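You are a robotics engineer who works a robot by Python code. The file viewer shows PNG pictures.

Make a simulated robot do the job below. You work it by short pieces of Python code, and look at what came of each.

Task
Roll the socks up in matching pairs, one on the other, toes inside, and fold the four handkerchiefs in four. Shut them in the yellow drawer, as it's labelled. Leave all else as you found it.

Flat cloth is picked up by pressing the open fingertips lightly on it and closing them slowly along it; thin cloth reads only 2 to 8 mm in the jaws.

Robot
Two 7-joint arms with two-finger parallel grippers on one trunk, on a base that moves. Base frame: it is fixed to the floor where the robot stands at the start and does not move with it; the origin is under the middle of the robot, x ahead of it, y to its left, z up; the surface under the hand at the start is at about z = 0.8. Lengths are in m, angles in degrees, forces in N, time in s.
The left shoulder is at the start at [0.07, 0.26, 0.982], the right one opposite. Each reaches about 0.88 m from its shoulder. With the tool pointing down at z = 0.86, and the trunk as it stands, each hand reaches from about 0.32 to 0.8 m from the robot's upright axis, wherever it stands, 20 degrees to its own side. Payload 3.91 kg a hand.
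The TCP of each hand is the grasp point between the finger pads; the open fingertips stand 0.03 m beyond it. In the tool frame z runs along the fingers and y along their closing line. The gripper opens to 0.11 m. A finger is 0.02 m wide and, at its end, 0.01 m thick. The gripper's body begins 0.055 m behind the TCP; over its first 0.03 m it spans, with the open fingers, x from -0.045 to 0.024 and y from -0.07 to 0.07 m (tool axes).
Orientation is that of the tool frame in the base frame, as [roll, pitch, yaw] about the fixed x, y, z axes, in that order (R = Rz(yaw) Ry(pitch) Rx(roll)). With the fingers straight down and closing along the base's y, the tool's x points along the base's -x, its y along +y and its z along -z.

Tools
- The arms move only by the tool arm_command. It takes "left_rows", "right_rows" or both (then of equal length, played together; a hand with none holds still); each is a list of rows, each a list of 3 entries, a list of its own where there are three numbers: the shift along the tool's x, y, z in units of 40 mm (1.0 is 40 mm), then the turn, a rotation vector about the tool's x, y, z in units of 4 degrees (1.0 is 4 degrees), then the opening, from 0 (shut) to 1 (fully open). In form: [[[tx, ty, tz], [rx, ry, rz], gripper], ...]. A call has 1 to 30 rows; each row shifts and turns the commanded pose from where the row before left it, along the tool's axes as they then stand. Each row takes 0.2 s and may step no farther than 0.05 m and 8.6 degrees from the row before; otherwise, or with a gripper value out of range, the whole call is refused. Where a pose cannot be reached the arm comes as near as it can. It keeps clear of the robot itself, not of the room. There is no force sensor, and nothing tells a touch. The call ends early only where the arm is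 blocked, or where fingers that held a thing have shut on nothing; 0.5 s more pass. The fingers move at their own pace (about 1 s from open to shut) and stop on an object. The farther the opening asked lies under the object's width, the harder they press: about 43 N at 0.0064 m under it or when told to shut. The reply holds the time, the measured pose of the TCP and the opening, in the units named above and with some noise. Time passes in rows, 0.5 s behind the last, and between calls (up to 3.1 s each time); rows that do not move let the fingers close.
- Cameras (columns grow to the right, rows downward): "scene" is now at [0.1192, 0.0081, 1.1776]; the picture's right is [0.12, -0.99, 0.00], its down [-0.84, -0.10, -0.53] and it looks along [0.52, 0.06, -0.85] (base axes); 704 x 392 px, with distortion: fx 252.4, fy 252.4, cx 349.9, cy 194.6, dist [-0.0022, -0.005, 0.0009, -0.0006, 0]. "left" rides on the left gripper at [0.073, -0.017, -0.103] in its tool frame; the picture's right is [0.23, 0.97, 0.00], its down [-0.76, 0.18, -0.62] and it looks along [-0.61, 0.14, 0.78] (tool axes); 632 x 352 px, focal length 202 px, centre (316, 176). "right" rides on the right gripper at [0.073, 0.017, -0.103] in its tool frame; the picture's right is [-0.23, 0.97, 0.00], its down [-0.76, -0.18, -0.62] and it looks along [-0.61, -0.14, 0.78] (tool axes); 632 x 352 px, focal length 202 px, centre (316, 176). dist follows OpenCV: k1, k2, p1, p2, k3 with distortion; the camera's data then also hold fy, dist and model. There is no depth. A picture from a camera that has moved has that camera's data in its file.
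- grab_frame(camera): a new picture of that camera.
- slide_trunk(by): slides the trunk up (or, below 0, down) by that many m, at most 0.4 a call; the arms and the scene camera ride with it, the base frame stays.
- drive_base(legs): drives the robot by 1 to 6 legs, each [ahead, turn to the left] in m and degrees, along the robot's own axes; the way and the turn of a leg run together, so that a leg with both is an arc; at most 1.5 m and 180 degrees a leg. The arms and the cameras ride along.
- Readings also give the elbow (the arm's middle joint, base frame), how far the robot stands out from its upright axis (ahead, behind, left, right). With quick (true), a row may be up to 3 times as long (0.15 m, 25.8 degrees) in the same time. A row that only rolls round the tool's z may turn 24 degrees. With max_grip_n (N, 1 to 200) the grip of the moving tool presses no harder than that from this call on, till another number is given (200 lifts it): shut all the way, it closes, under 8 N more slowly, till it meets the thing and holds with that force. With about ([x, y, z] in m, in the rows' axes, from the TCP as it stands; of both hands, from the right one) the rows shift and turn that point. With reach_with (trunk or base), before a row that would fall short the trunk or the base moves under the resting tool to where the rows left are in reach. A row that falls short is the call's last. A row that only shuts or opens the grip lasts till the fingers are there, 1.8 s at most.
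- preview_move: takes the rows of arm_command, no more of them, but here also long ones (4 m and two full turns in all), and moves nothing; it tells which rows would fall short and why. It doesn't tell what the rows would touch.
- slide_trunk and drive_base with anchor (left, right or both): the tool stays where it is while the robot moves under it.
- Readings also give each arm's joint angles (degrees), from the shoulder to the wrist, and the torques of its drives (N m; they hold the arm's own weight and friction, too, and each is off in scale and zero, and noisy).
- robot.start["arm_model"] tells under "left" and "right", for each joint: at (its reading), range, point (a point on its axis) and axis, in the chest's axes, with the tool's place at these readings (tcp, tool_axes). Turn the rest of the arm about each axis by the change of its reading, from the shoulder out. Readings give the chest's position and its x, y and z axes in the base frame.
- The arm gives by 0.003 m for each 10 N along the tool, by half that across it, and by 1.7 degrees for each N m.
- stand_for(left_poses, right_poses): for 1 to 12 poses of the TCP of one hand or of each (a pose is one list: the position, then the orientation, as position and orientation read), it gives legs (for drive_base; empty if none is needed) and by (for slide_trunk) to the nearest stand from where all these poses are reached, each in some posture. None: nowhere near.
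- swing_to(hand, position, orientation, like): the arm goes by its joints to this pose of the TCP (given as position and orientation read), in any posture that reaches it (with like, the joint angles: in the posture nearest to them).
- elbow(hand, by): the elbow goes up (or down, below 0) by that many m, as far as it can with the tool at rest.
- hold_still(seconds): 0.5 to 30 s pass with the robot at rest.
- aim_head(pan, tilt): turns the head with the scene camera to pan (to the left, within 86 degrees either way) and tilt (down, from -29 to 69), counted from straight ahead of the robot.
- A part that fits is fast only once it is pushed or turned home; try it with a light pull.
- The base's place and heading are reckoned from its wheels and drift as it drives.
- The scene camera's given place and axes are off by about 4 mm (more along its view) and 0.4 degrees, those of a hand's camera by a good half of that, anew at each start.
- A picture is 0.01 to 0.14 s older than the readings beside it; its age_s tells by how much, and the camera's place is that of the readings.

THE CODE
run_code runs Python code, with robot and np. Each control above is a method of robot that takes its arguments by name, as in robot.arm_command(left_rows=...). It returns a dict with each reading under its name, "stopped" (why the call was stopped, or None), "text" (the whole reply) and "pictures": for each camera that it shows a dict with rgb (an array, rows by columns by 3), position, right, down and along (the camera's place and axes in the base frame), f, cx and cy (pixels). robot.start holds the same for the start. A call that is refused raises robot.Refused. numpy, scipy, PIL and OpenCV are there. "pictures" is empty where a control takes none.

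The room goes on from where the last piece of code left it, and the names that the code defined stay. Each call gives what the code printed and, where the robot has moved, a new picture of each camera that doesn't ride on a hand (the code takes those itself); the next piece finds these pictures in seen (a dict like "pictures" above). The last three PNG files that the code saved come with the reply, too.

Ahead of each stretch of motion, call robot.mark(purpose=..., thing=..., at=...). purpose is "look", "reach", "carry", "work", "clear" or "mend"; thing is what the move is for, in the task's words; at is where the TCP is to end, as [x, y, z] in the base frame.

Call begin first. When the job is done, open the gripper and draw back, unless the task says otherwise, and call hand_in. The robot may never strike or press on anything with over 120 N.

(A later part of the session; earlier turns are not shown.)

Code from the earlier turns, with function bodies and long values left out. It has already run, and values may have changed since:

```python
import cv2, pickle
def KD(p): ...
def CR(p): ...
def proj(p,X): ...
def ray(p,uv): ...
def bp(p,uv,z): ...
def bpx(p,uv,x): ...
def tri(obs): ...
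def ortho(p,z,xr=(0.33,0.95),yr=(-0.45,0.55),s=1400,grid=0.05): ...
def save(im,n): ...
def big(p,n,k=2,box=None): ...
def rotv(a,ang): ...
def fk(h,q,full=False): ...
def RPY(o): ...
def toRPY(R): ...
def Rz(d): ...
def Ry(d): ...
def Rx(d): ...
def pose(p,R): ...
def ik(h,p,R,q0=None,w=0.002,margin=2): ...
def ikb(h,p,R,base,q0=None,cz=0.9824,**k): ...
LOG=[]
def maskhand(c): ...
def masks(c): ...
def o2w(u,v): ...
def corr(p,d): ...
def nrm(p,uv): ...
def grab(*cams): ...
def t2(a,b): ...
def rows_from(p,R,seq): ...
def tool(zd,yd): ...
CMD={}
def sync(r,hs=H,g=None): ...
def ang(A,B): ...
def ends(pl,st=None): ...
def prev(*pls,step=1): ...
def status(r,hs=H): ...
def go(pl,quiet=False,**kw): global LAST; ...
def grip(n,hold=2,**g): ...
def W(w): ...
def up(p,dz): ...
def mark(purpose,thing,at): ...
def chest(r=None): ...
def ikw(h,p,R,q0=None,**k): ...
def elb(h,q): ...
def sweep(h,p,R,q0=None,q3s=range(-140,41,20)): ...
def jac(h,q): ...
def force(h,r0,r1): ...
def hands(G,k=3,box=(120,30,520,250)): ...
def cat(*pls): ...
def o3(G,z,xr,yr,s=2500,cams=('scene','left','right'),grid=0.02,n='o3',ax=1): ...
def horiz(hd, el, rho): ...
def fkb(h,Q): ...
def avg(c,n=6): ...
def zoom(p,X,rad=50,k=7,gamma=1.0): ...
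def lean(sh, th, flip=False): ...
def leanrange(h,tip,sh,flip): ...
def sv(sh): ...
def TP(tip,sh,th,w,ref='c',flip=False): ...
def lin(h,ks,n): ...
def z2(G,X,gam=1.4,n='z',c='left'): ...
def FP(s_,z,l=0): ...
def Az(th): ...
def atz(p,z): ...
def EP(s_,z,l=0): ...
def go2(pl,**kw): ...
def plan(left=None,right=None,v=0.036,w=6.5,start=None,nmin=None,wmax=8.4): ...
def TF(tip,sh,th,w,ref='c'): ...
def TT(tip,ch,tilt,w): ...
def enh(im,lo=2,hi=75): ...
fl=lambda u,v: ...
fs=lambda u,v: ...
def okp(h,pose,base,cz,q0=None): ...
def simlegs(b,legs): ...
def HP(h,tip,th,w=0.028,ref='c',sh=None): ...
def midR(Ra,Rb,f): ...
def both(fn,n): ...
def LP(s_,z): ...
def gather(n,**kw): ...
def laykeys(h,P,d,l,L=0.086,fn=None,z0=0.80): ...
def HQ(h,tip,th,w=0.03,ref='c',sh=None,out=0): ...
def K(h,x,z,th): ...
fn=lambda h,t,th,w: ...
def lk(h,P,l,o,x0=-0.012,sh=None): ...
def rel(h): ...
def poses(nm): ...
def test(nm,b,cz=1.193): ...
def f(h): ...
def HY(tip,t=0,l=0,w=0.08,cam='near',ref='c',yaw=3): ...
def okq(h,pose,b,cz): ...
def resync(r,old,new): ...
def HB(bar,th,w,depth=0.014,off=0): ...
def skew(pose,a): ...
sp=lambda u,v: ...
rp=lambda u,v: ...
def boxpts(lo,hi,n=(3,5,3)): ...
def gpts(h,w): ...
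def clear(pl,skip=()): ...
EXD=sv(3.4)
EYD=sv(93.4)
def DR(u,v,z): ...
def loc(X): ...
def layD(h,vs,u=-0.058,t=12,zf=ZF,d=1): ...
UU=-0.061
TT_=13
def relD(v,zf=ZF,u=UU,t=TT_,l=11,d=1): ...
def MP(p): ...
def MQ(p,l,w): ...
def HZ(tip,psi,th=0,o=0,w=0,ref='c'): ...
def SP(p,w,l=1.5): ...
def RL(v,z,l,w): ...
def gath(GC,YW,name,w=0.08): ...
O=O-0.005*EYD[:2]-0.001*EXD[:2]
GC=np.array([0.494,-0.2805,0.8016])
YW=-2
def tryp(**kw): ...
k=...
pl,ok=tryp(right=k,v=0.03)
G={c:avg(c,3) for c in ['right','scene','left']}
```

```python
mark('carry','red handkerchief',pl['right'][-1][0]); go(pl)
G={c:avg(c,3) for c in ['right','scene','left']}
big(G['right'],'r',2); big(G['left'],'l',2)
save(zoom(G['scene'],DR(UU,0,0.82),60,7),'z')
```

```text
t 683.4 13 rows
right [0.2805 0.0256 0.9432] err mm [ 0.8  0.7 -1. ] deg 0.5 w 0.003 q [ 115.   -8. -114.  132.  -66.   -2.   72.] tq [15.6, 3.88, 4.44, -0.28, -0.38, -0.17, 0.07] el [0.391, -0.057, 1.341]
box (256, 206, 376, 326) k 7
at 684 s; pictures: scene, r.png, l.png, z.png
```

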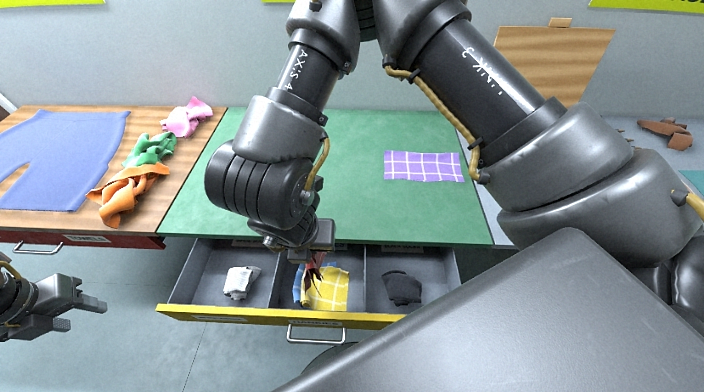

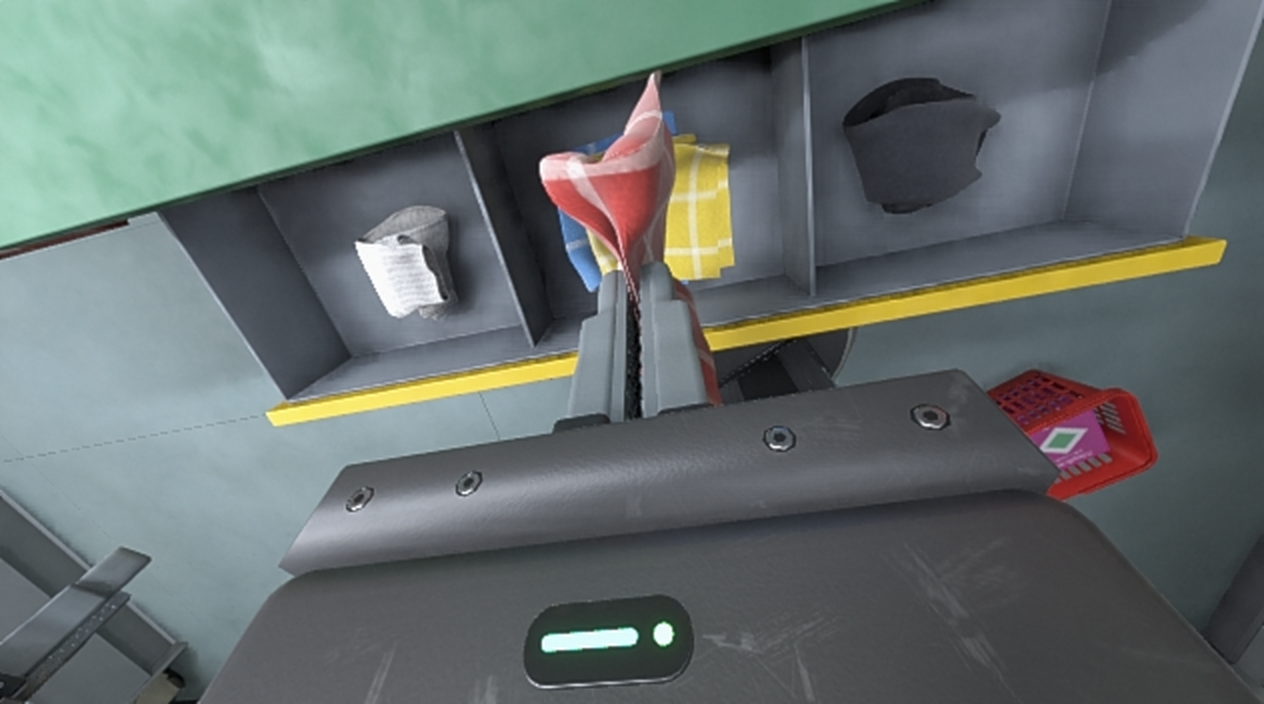

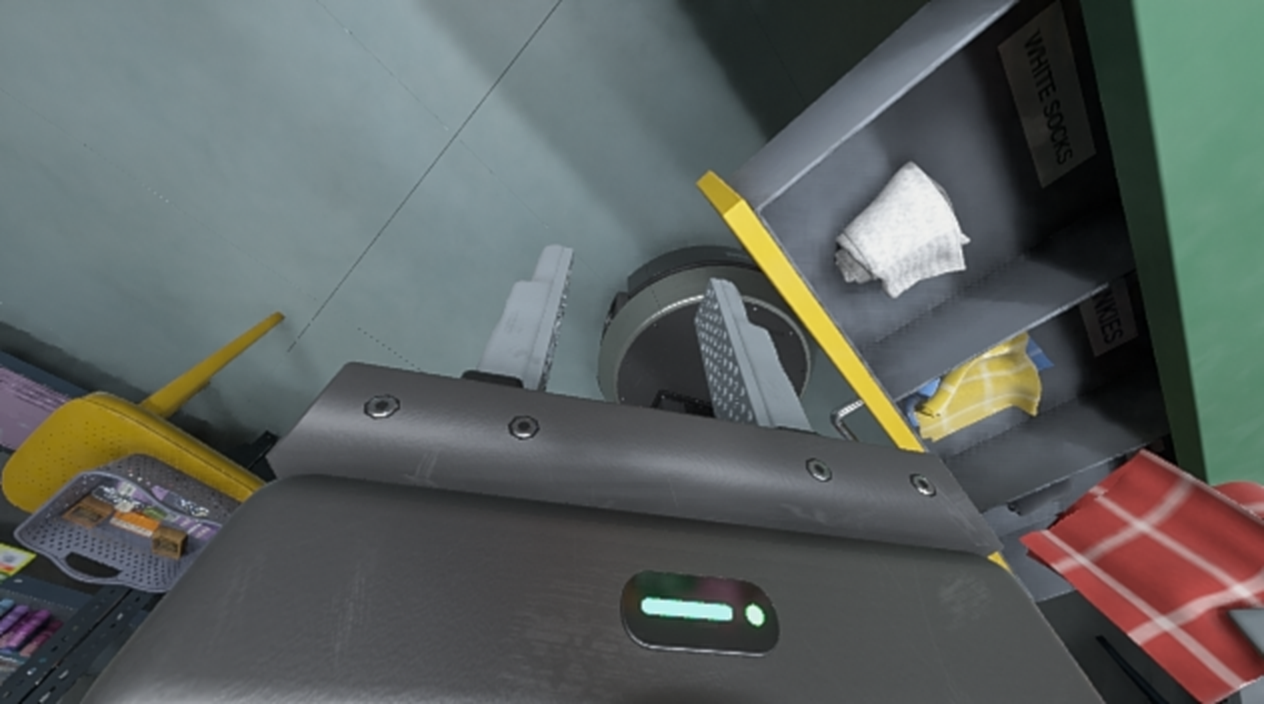

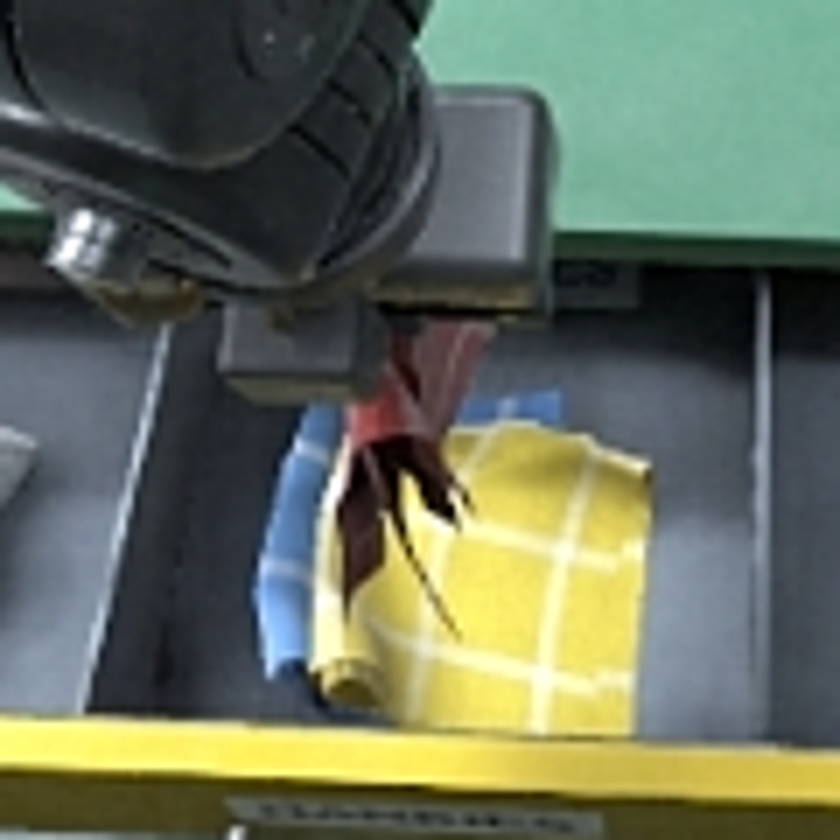

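```python
G={c:avg(c,8) for c in ['right','scene','left']}
save(zoom(G['scene'],DR(UU-0.02,0,0.83),32,14,0.7),'z')
big(G['left'],'l',6,(480,200,632,352))
big(G['right'],'r',5,(240,20,400,210))
for z in (0.915,0.88,0.85,0.83):
    for u in (UU-0.06,UU,UU+0.06):
        print(z,round(u,3),proj(G['scene'],DR(u,0,z))[0].round(1),proj(G['left'],DR(u,0,z))[0].round(1),proj(G['right'],DR(u,0,z))[0].round(1))
```

```text
box (282, 241, 346, 305) k 14
0.915 -0.121 [307.4 277.7] [567.2 324.4] [333.7 212.1]
0.915 -0.061 [311.2 248.9] [623.8 309. ] [318.  146.5]
0.915 -0.001 [314.5 223.9] [691.  290.7] [296.1  54.7]
0.88 -0.121 [309.8 283.8] [542.1 297.2] [332.6 191.6]
0.88 -0.061 [313.3 256. ] [590.9 281.3] [319.5 134.7]
0.88 -0.001 [316.3 231.7] [647.8 262.8] [302.3  59.6]
0.85 -0.121 [311.6 288.4] [524.2 277.7] [331.9 178.5]
0.85 -0.061 [314.8 261.5] [567.8 261.8] [320.4 127.4]
0.85 -0.001 [317.6 237.9] [617.9 243.5] [305.8  62.4]
0.83 -0.121 [312.8 291.3] [513.7 266.4] [331.5 171.4]
0.83 -0.061 [315.8 265. ] [554.3 250.5] [320.9 123.5]
0.83 -0.001 [318.5 241.7] [600.7 232.4] [307.7  63.9]
at 684 s; pictures: z.png, l.png, r.png
```

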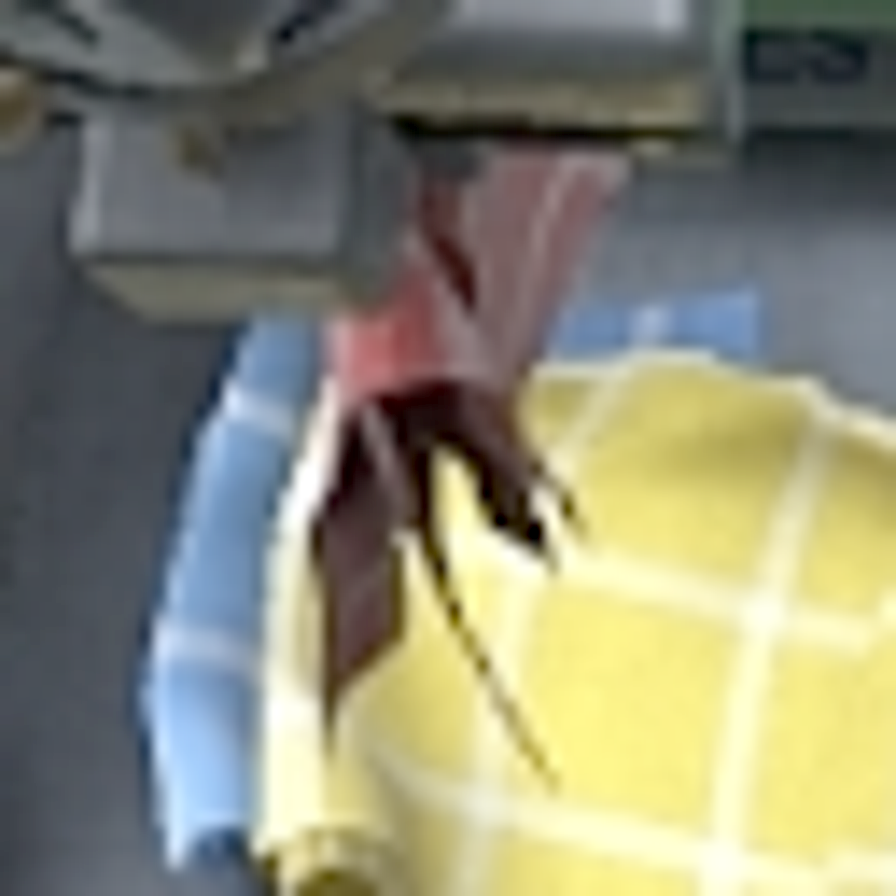

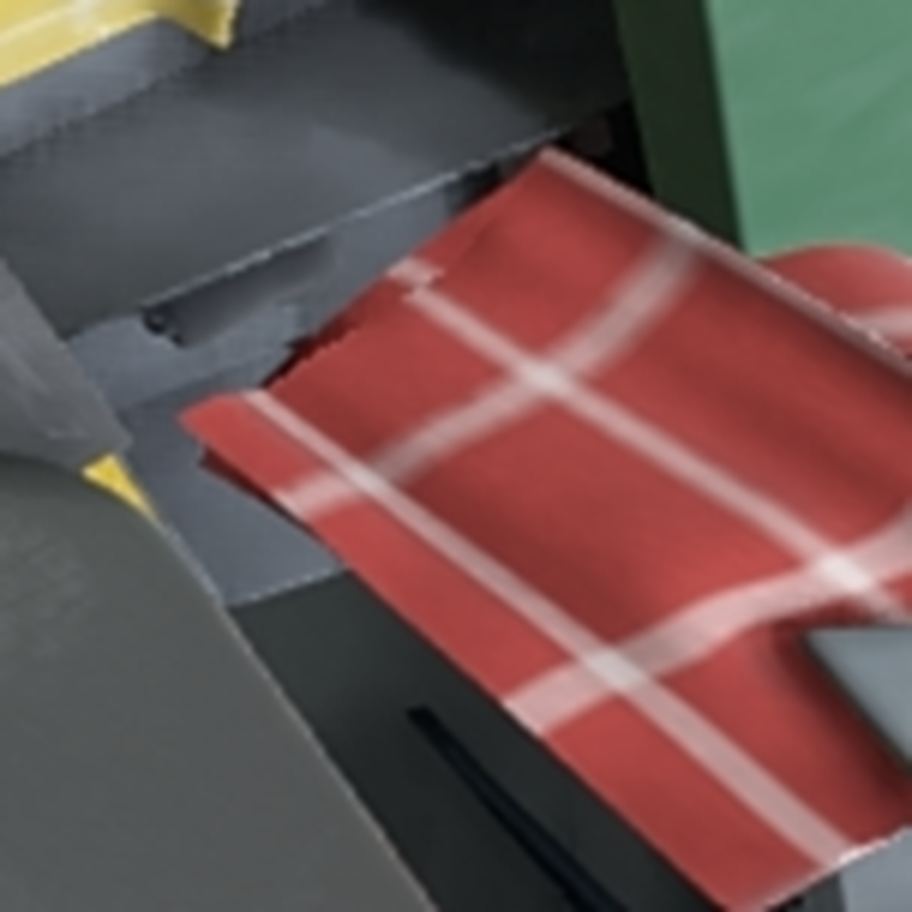

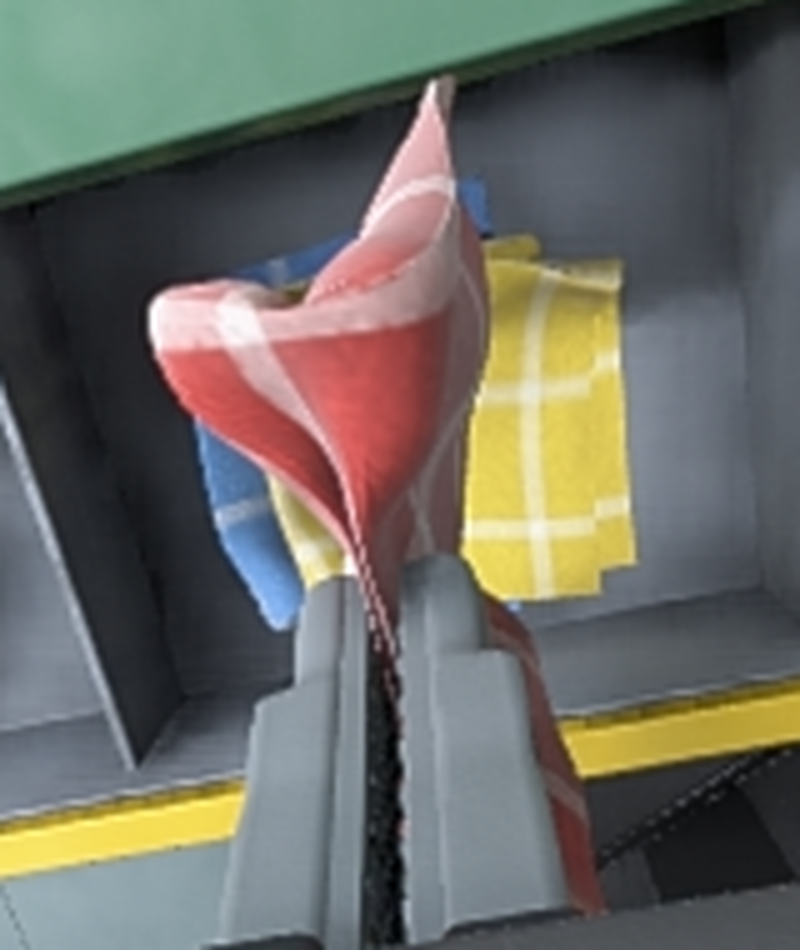

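```python
S0=LOG[-1]['scene']; L0=avg('left',8)
big(S0,'s',10,(285,252,365,322))
big(L0,'l',10,(450,155,540,230))
big(G['right'],'r',10,(300,45,380,150))
```

```text
at 684 s; pictures: s.png, l.png, r.png
```

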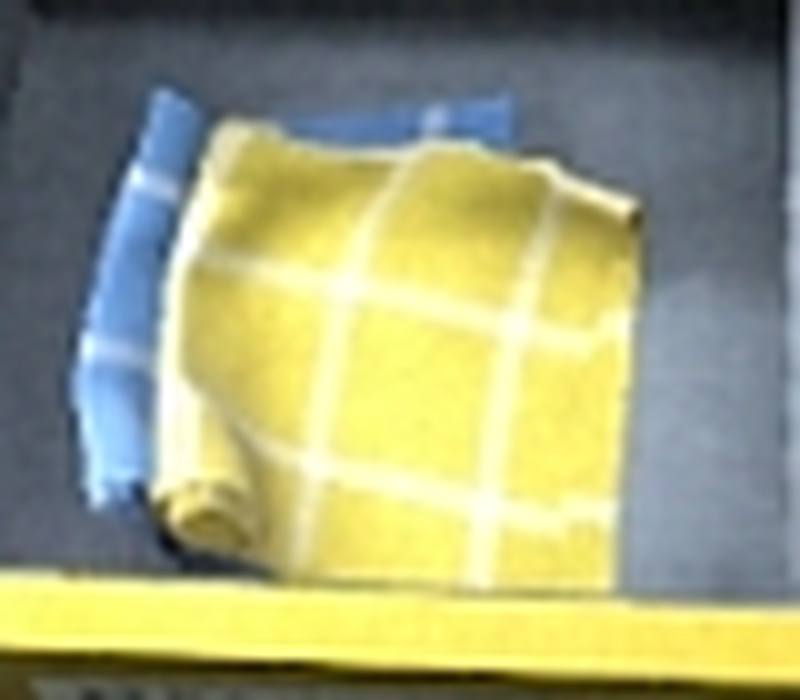

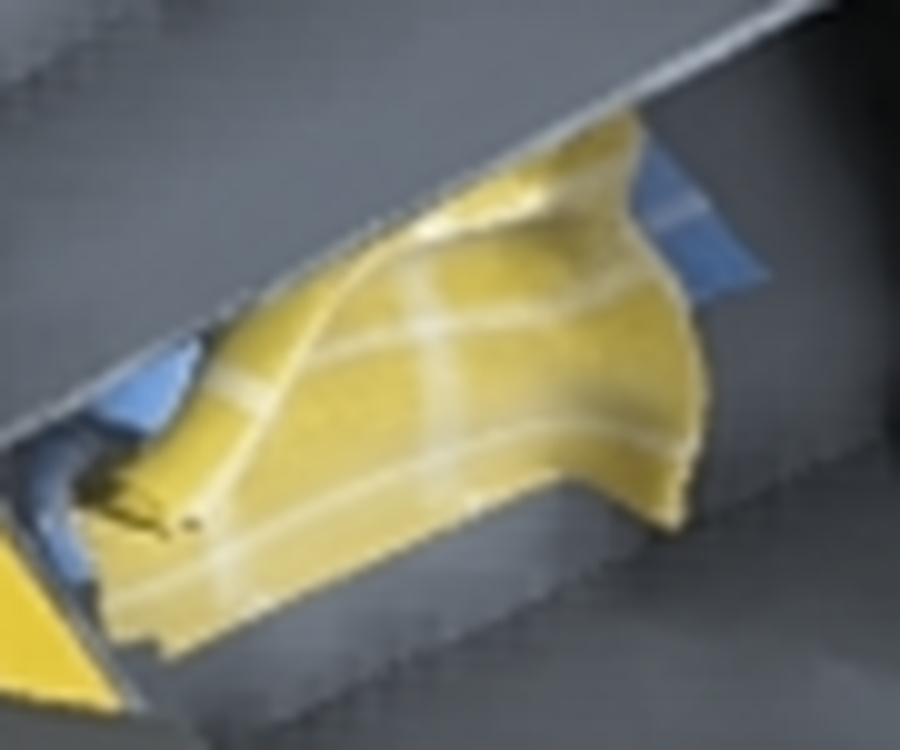

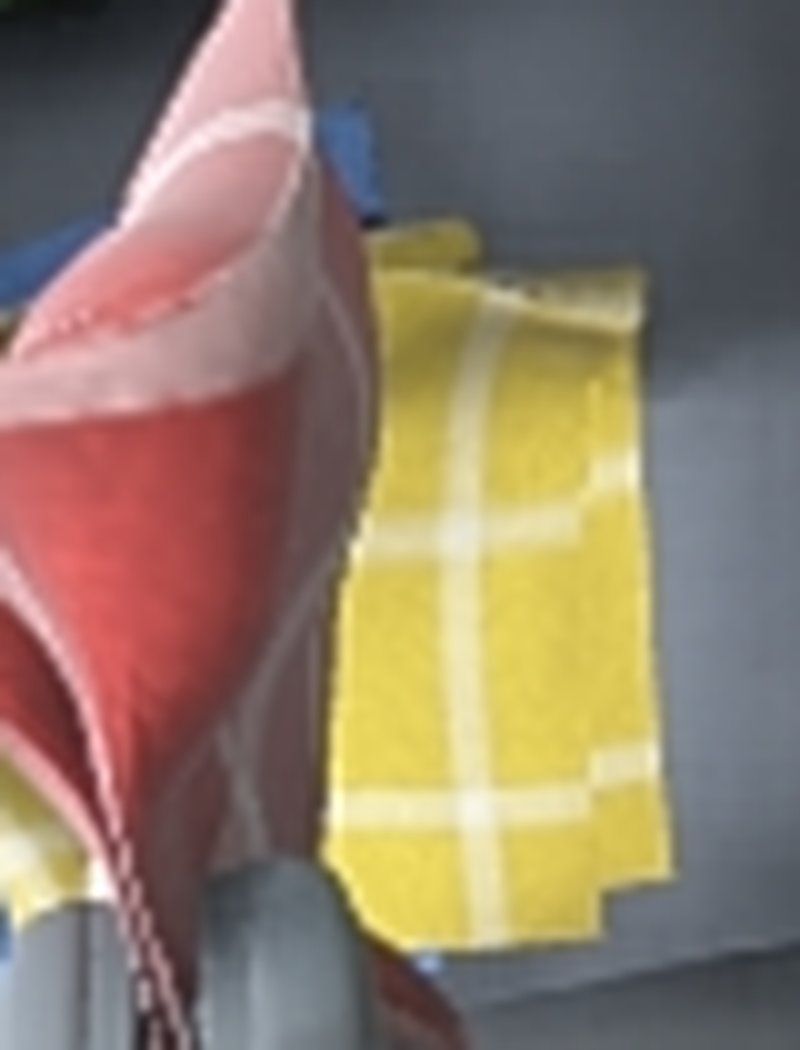

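```python
s_=lambda u,v: np.array([285+u/10-.45,252+v/10-.45]); l_=lambda u,v: np.array([450+u/10-.45,155+v/10-.45]); r_=lambda u,v: np.array([300+u/10-.45,45+v/10-.45])
pts={'A(far,left)':[(S0,s_(348,287)),(L0,l_(428,328))],
'B(far,right)':[(S0,s_(515,327)),(L0,l_(441,463)),(G['right'],r_(461,532))],
'C(near,right)':[(S0,s_(487,503)),(L0,l_(222,553)),(G['right'],r_(475,808))],
'far corner':[(S0,s_(640,210)),(L0,l_(678,527)),(G['right'],r_(640,325))],
'far hinge':[(S0,s_(235,125)),(L0,l_(630,112))],
'far mid':[(S0,s_(420,150)),(L0,l_(655,268))],
'near hinge':[(S0,s_(200,495)),(L0,l_(140,495))],
}
for n,o in pts.items():
    try:
        X=tri(*[a for ob in o for a in ob]) 
    except Exception as e:
        X=tri(o)
    print(n,X)
```

```text
A(far,left) (array([0.3008, 0.0343, 0.6821]), [0.09076612842347409, 0.14337358215757165])
B(far,right) (array([ 0.2947, -0.0149,  0.6785]), [0.34783772680318903, 0.13795210071585606, 0.6638526837297997])
C(near,right) (array([ 0.2471, -0.0125,  0.6773]), [0.24950015214014715, 0.3014890272778804, 0.6737651065147399])
far corner (array([ 0.3239, -0.0462,  0.6961]), [0.28606292380950993, 0.5999826588063728, 1.1570779281573564])
far hinge (array([0.3432, 0.0739, 0.6885]), [0.20534323114696174, 0.3968119662955592])
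far mid (array([0.3425, 0.0197, 0.6824]), [0.1543286761201213, 0.27666786898289975])
near hinge (array([0.2335, 0.0599, 0.7075]), [0.7445530351345726, 0.9897194290682899])
at 684 s; pictures: none, as the robot has not moved
```

```python
k=layD('right',[(-0.025,0.224,1),(-0.078,0.17,3),(-0.093,0.135,5),(-0.096,0.118,8)],UU,TT_)
pl,ok=tryp(right=k,v=0.025,w=5); clear(pl)
if ok:
    mark('carry','red handkerchief',pl['right'][-1][0]); go(pl)
    G={c:avg(c,4) for c in ['right','scene','left']}
    big(G['right'],'r',3,(150,0,500,260)); big(G['left'],'l',6,(450,155,632,300))
    save(zoom(G['scene'],DR(UU,-0.06,0.72),45,9,0.8),'z')
```

```text
8 rows: every row is in reach
[]
t 686.1 8 rows
right [ 0.2861 -0.0666  0.8177] err mm [ 1.   0.2 -0.2] deg 0.3 w 0.003 q [  96.   -9. -132.  133.  -68.  -19.   74.] tq [15.72, 1.07, 3.82, 1.75, -0.58, -0.08, -0.01] el [0.413, -0.038, 1.212]
box (297, 236, 387, 326) k 9
at 687 s; pictures: scene, r.png, l.png, z.png
```

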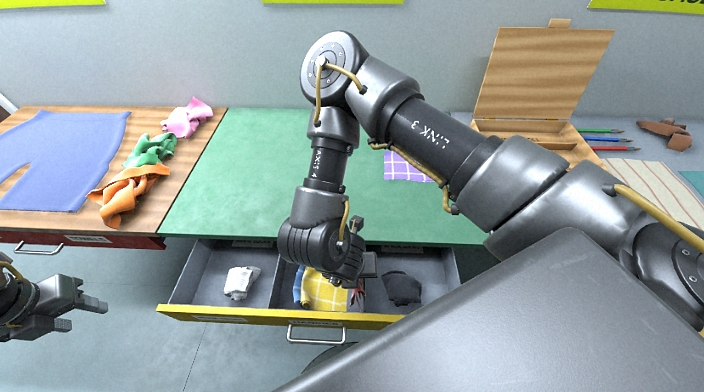

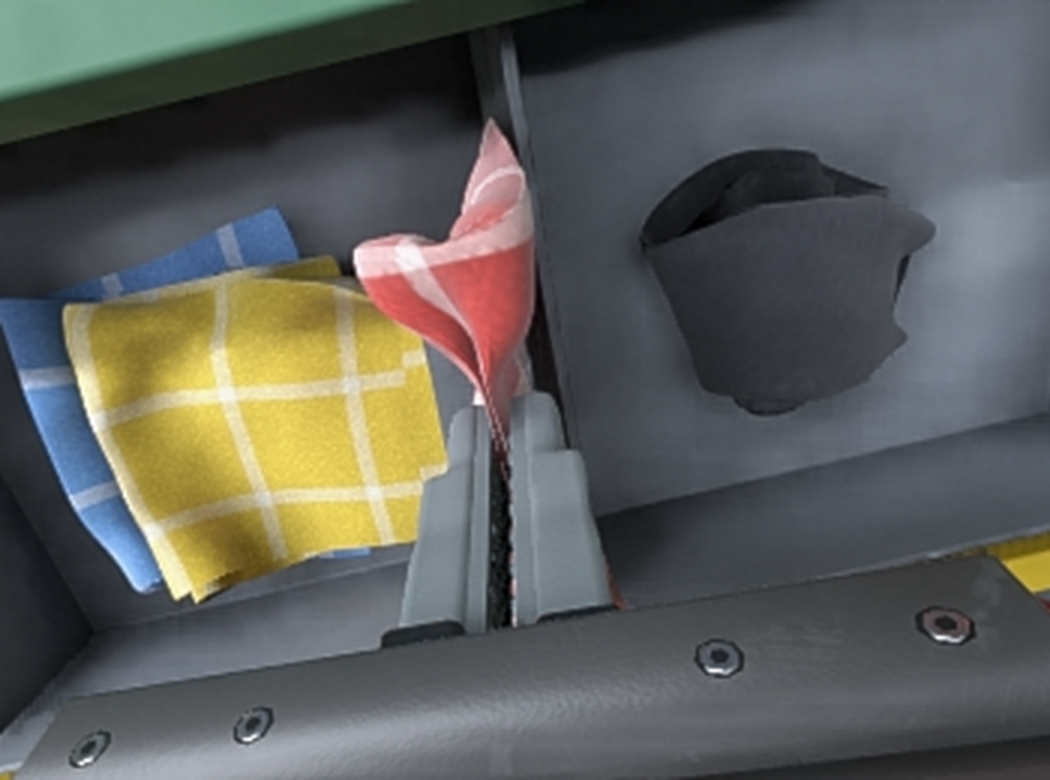

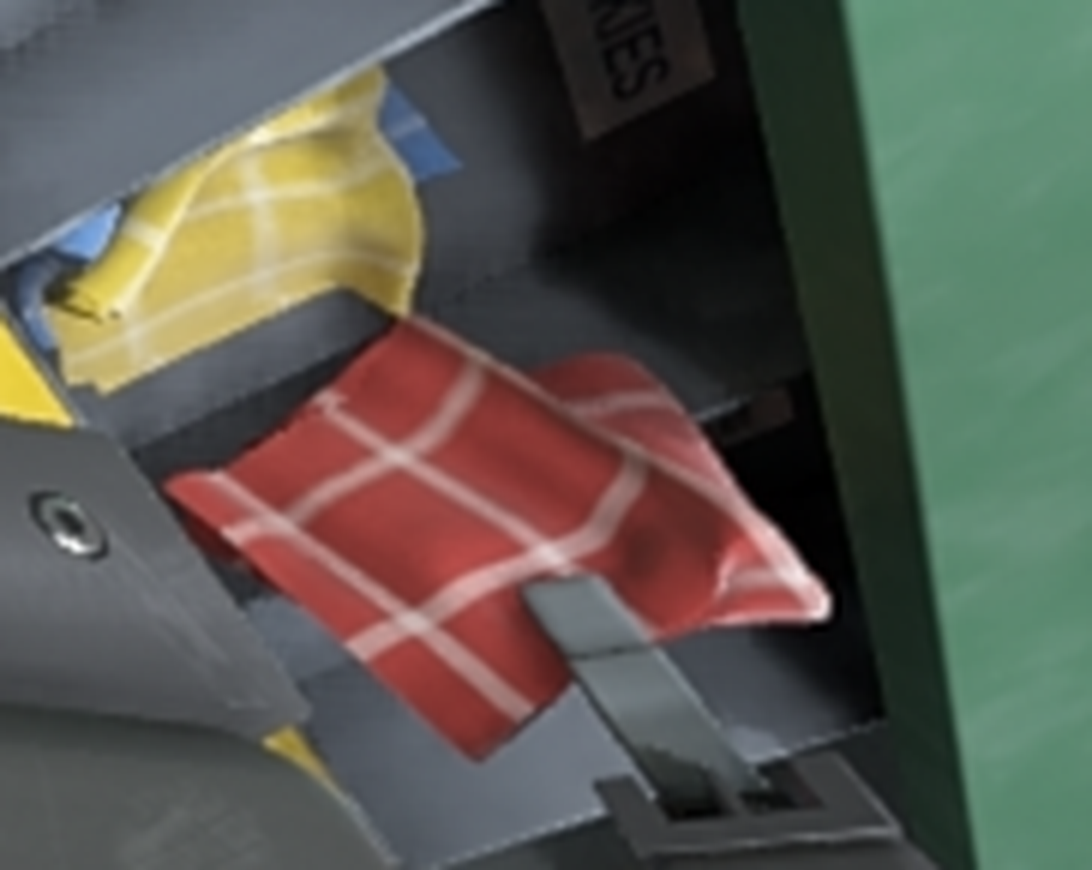

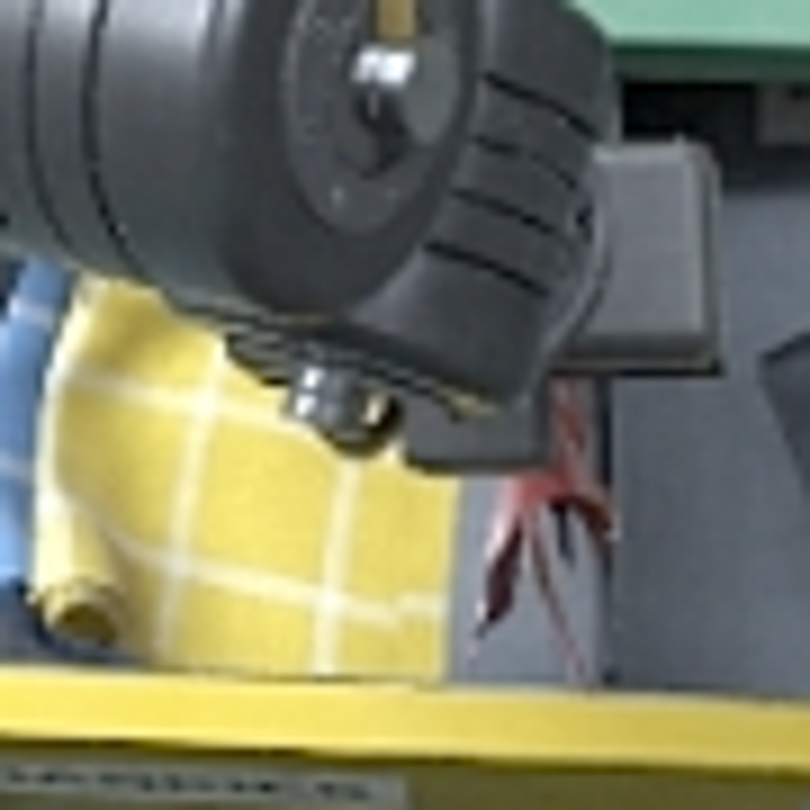

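```python
X,e=tri([(G['scene'],np.array([297+480/9-.45,236+632/9-.45])),(G['left'],np.array([450+165/6-.42,155+487/6-.42]))]); print(loc(X),e)
X,e=tri([(G['right'],np.array([150+492/3-.33,118/3-.33])),(G['left'],np.array([450+405/6-.42,155+315/6-.42]))]); print(loc(X),e)
for v in (-0.08,-0.09,-0.1,-0.11):
    for z in (0.68,0.69,0.70): print(v,z,((proj(G['left'],DR(-0.02,v,z))[0]-[450,155])*6).round())
```

```text
[-0.124 -0.08   0.713] [2.032075609712748, 2.4179331845096126]
[ 0.005 -0.125  0.664] [19.335353874923033, 9.782444549833127]
-0.08 0.68 [392. 286.]
-0.08 0.69 [414. 303.]
-0.08 0.7 [438. 321.]
-0.09 0.68 [399. 300.]
-0.09 0.69 [421. 317.]
-0.09 0.7 [445. 335.]
-0.1 0.68 [405. 314.]
-0.1 0.69 [428. 331.]
-0.1 0.7 [451. 350.]
-0.11 0.68 [412. 327.]
-0.11 0.69 [434. 345.]
-0.11 0.7 [458. 363.]
at 687 s; pictures: none, as the robot has not moved
```

```python
k=layD('right',[(-0.091,0.107,18),(-0.064,0.091,25),(-0.038,0.075,26),(-0.011,0.059,24),(0.008,0.045,20),(0.019,0.034,15)],UU,TT_)
pl,ok=tryp(right=k,v=0.016,w=5); clear(pl)
if ok:
    mark('work','red handkerchief',pl['right'][-1][0]); go(pl)
    G={c:avg(c,4) for c in ['right','scene','left']}
    big(G['right'],'r',2); big(G['left'],'l',8,(440,145,570,250))
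    save(zoom(G['scene'],DR(UU,-0.02,0.70),45,9,0.8),'z')
```

```text
12 rows: every row is in reach
[(0.021, 10, 'right/body/front'), (0.022, 11, 'right/body/divL')]
t 689.6 12 rows
right [0.2785 0.0517 0.7323] err mm [ 0.4  0.2 -0.9] deg 0.2 w 0.003 q [  82.  -19. -130.   93.  -72.   -6.   50.] tq [17.38, -1.31, 5.25, 0.24, -0.63, 0.11, -0.01] el [0.359, 0.002, 1.1279]
box (283, 238, 373, 328) k 9
at 690 s; pictures: scene, r.png, l.png, z.png
```

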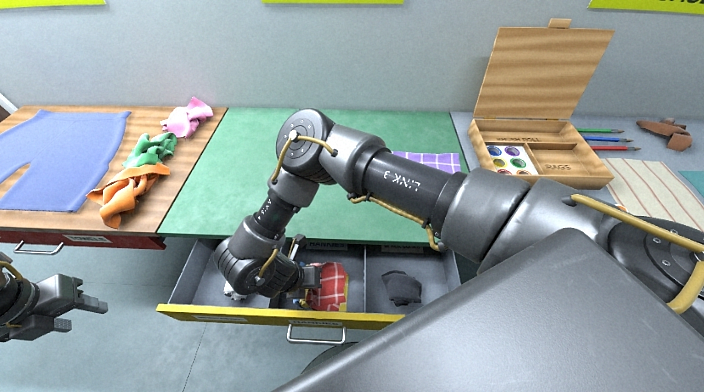

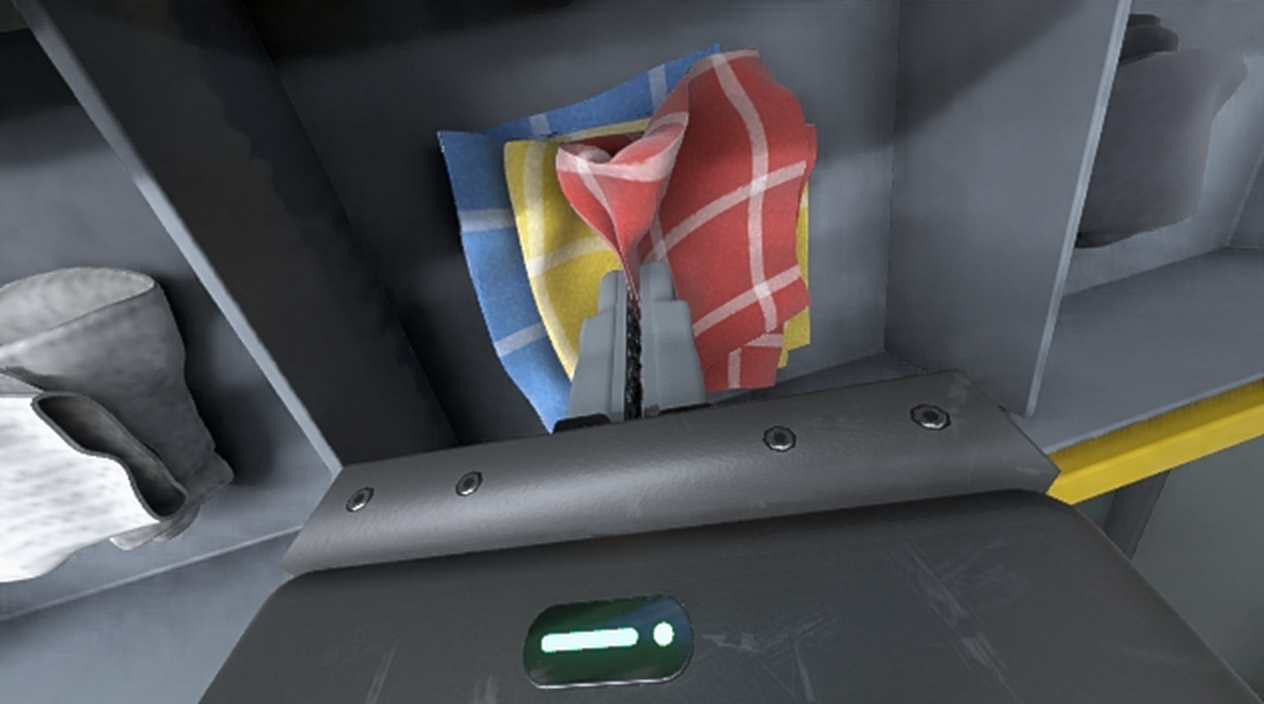

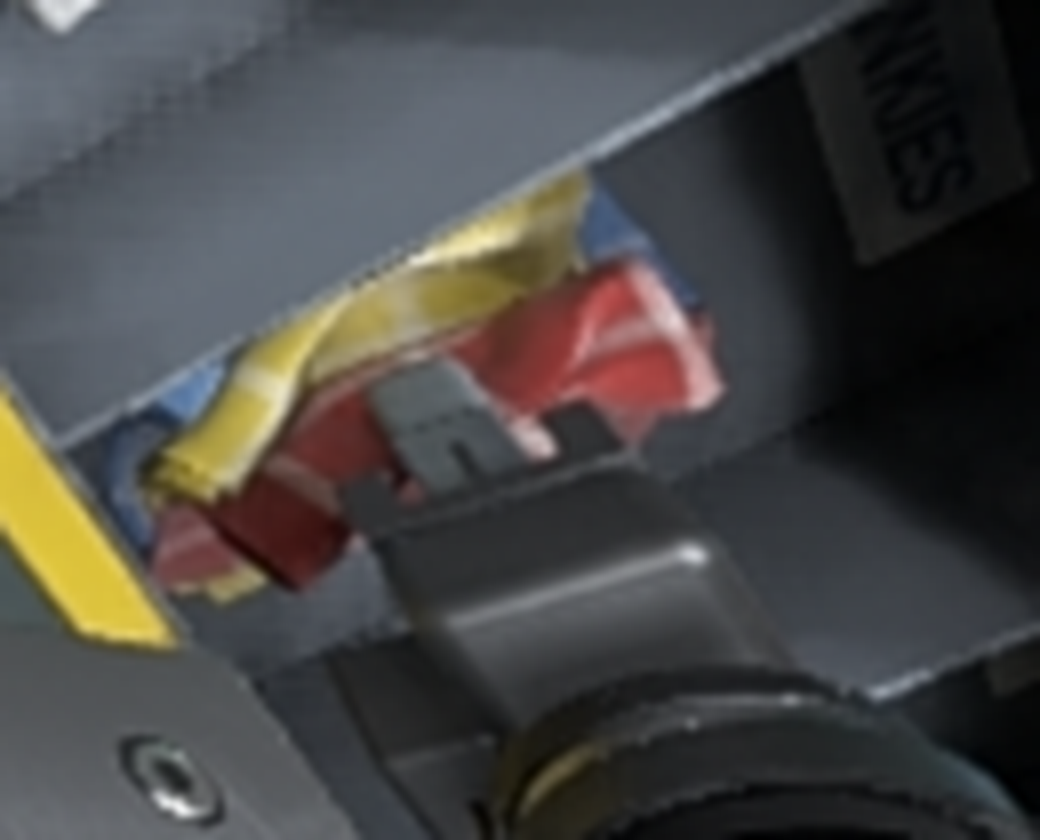

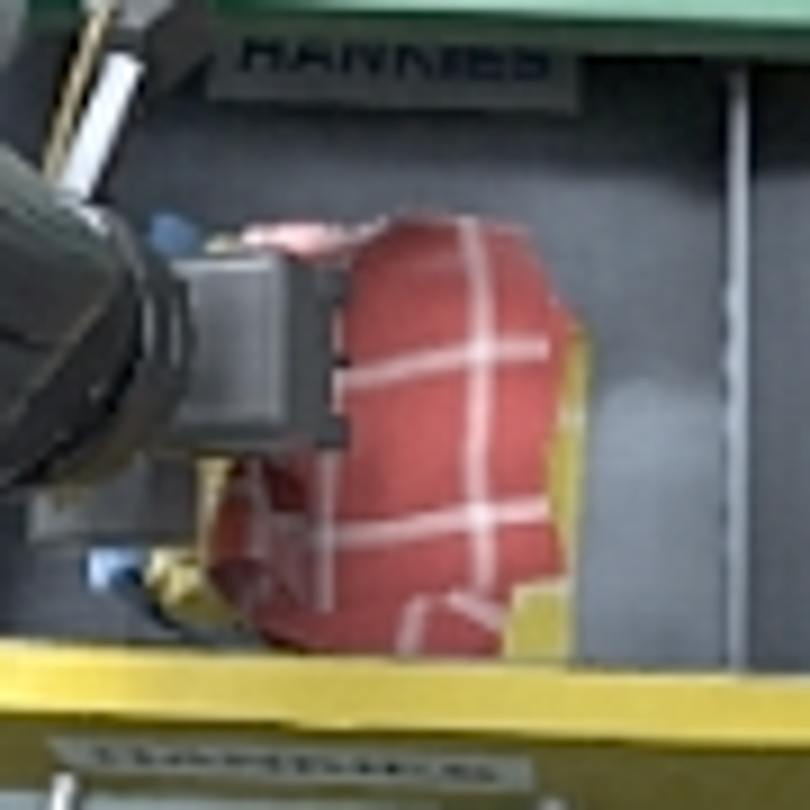

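```python
G['right']=avg('right',8)
big(G['right'],'r',6,(260,10,430,210))
def od(p,z,s=4000,ur=(-0.16,0.04),vr=(-0.13,0.13)):
    us=ur[1]-(np.arange(int((ur[1]-ur[0])*s))+.5)/s; vs=vr[1]-(np.arange(int((vr[1]-vr[0])*s))+.5)/s
    V,U=np.meshgrid(vs,us); X=np.array([O[0],O[1],z])+U.ravel()[:,None]*EXD+V.ravel()[:,None]*EYD
    uv=np.nan_to_num(proj(p,X),nan=-100).astype(np.float32)
    im=cv2.remap(p['rgb'],uv[:,0].reshape(U.shape),uv[:,1].reshape(U.shape),cv2.INTER_CUBIC); ov=im.copy()
    for u in np.arange(np.ceil(ur[0]/.02)*.02,ur[1],.02):
        r=int((ur[1]-u)*s); cv2.line(ov,(0,r),(im.shape[1],r),(0,0,0),1); cv2.putText(ov,f'{u:.2f}',(2,r-2),0,0.5,(255,0,255),1,cv2.LINE_AA); cv2.putText(im,f'{u:.2f}',(2,r-2),0,0.5,(255,0,255),1,cv2.LINE_AA)
    for v in np.arange(np.ceil(vr[0]/.02)*.02,vr[1],.02):
        c=int((vr[1]-v)*s); cv2.line(ov,(c,0),(c,im.shape[0]),(0,0,0),1)
        for I in (im,ov): cv2.putText(I,f'{v:.2f}',(c-20,im.shape[0]-5),0,0.5,(255,0,255),1,cv2.LINE_AA)
    return cv2.addWeighted(im,0.7,ov,0.3,0)
save(od(G['right'],0.683),'o')
```

```text
at 690 s; pictures: r.png, o.png
```

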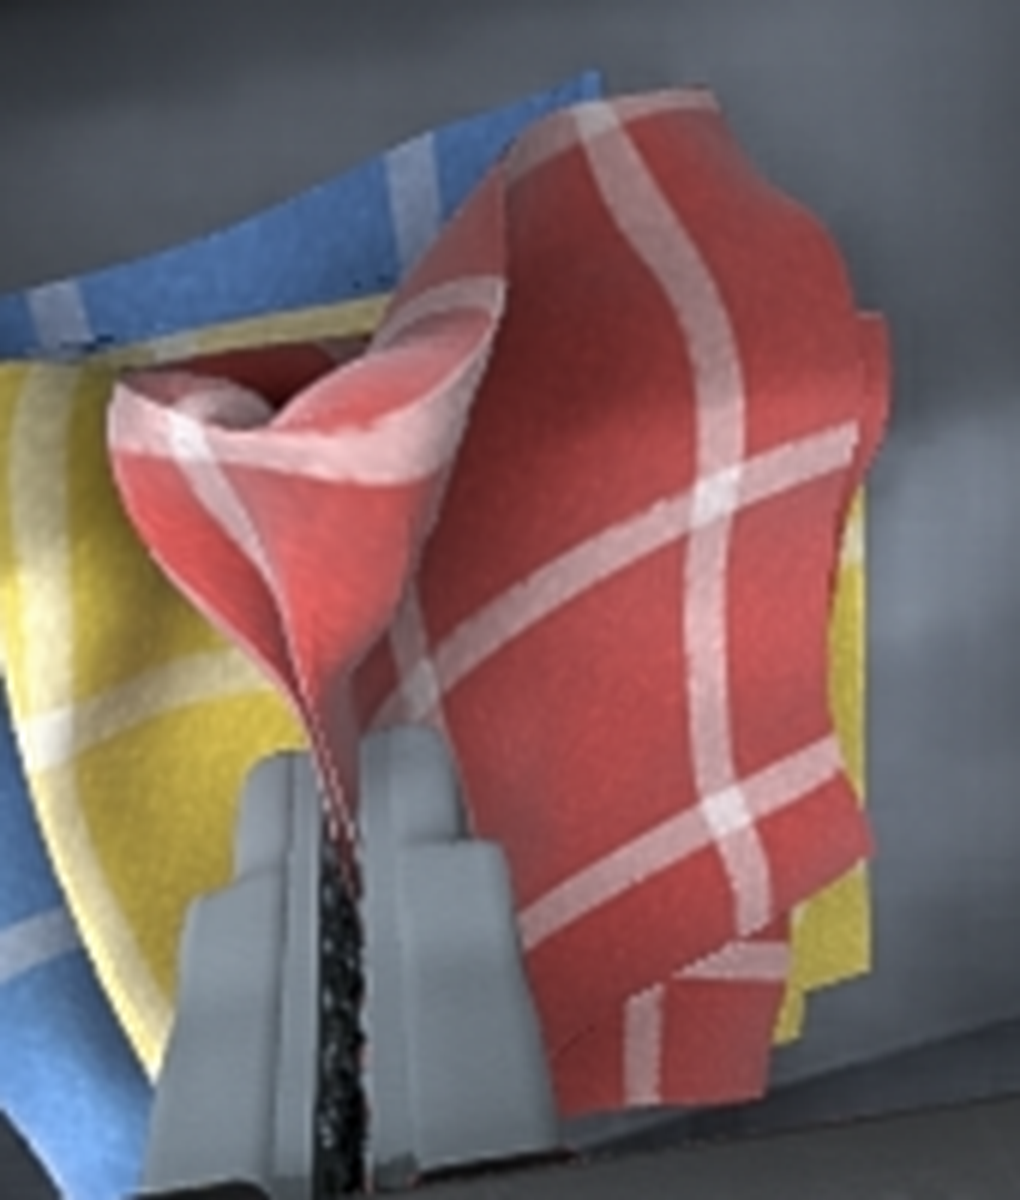

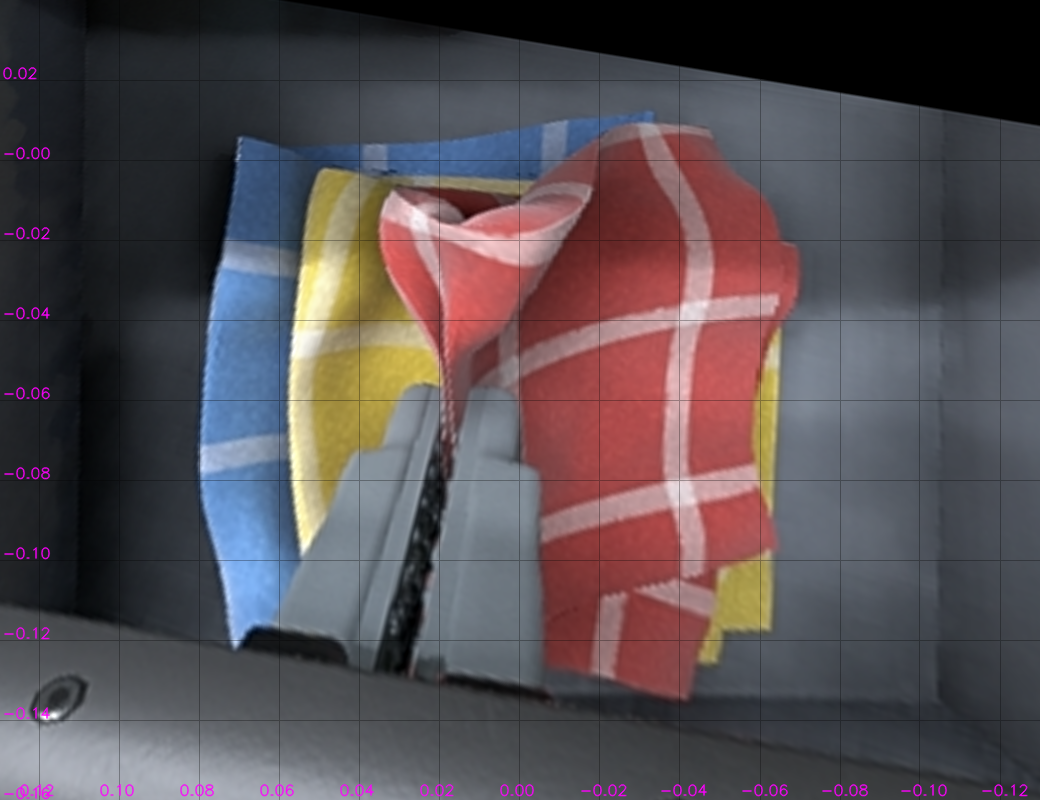

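```python
G['scene']=avg('scene',10)
big(G['scene'],'s',14,(295,252,360,318))
r_=lambda u,v: np.array([260+u/6-.42,10+v/6-.42]); s_=lambda u,v: np.array([283+u/9-.45,238+v/9-.45])
for n,a,b in [('upper far corner',(715,92),(522,228)),('stripe far end',(590,105),(465,220)),('cross far',(716,490),(482,350)),('cross near',(725,810),(482,520)),('upper near corner',(873,852),(568,575)),('lower far corner',(885,315),(580,315)),('lower stripe end',(785,962),(503,620)),('yellow near stripe',(855,535),(575,412))]:
    X,e=tri([(G['right'],r_(*a)),(G['scene'],s_(*b))]); print(n,loc(X),np.round(e,1))
```

```text
upper far corner [ 0.008 -0.049  0.681] [0.3 0.1]
stripe far end [ 0.008 -0.03   0.686] [0.2 0. ]
cross far [-0.037 -0.039  0.691] [0.1 0. ]
cross near [-0.085 -0.042  0.679] [0.4 0.1]
upper near corner [-0.1   -0.068  0.677] [0.2 0.1]
lower far corner [-0.022 -0.069  0.683] [0.1 0. ]
lower stripe end [-0.113 -0.05   0.679] [0.2 0.1]
yellow near stripe [-0.05  -0.069  0.675] [0.1 0. ]
at 690 s; pictures: s.png
```

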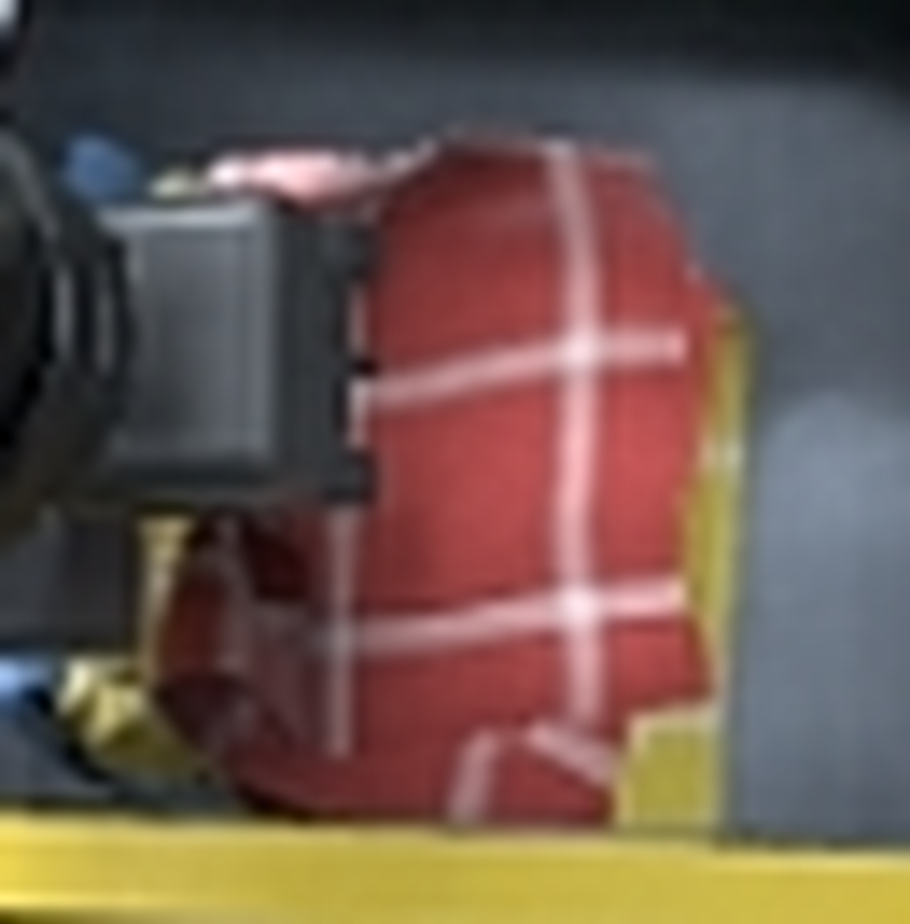

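```python
def TL(x,y,z,l,w=0,yaw=0,ref='c',t=13): return HY([x,y,0.8+z],t,l,w,'away',ref,yaw)
k=layD('right',[(-0.002,0.064,18),(-0.034,0.105,13),(-0.04,0.16,4),(-0.01,0.235,-3)],UU,TT_)+[TL(0.38,0.13,0.13,-8,yaw=2),TL(0.48,0.21,0.122,-14)]
pl1,ok=tryp(right=k,v=0.03,w=5); clear(pl1)
e=ends(pl1,dict(CMD))
k2=[TL(0.50,0.19,0.104,-24),TL(0.50,0.15,0.088,-27),TL(0.50,0.11,0.072,-27),TL(0.50,0.07,0.057,-26),TL(0.50,0.04,0.038,-24),TL(0.50,0.02,0.016,-20)]
pl2=plan(right=k2,v=0.02,w=5,start=e)
prev(pl1,pl2); clear(pl2)
```

```text
19 rows: every row is in reach
[(0.023, 0, 'right/body/front')]
33 rows: every row is in reach
[(0.01, 13, 'right/fing/table')]
at 690 s; pictures: scene
```

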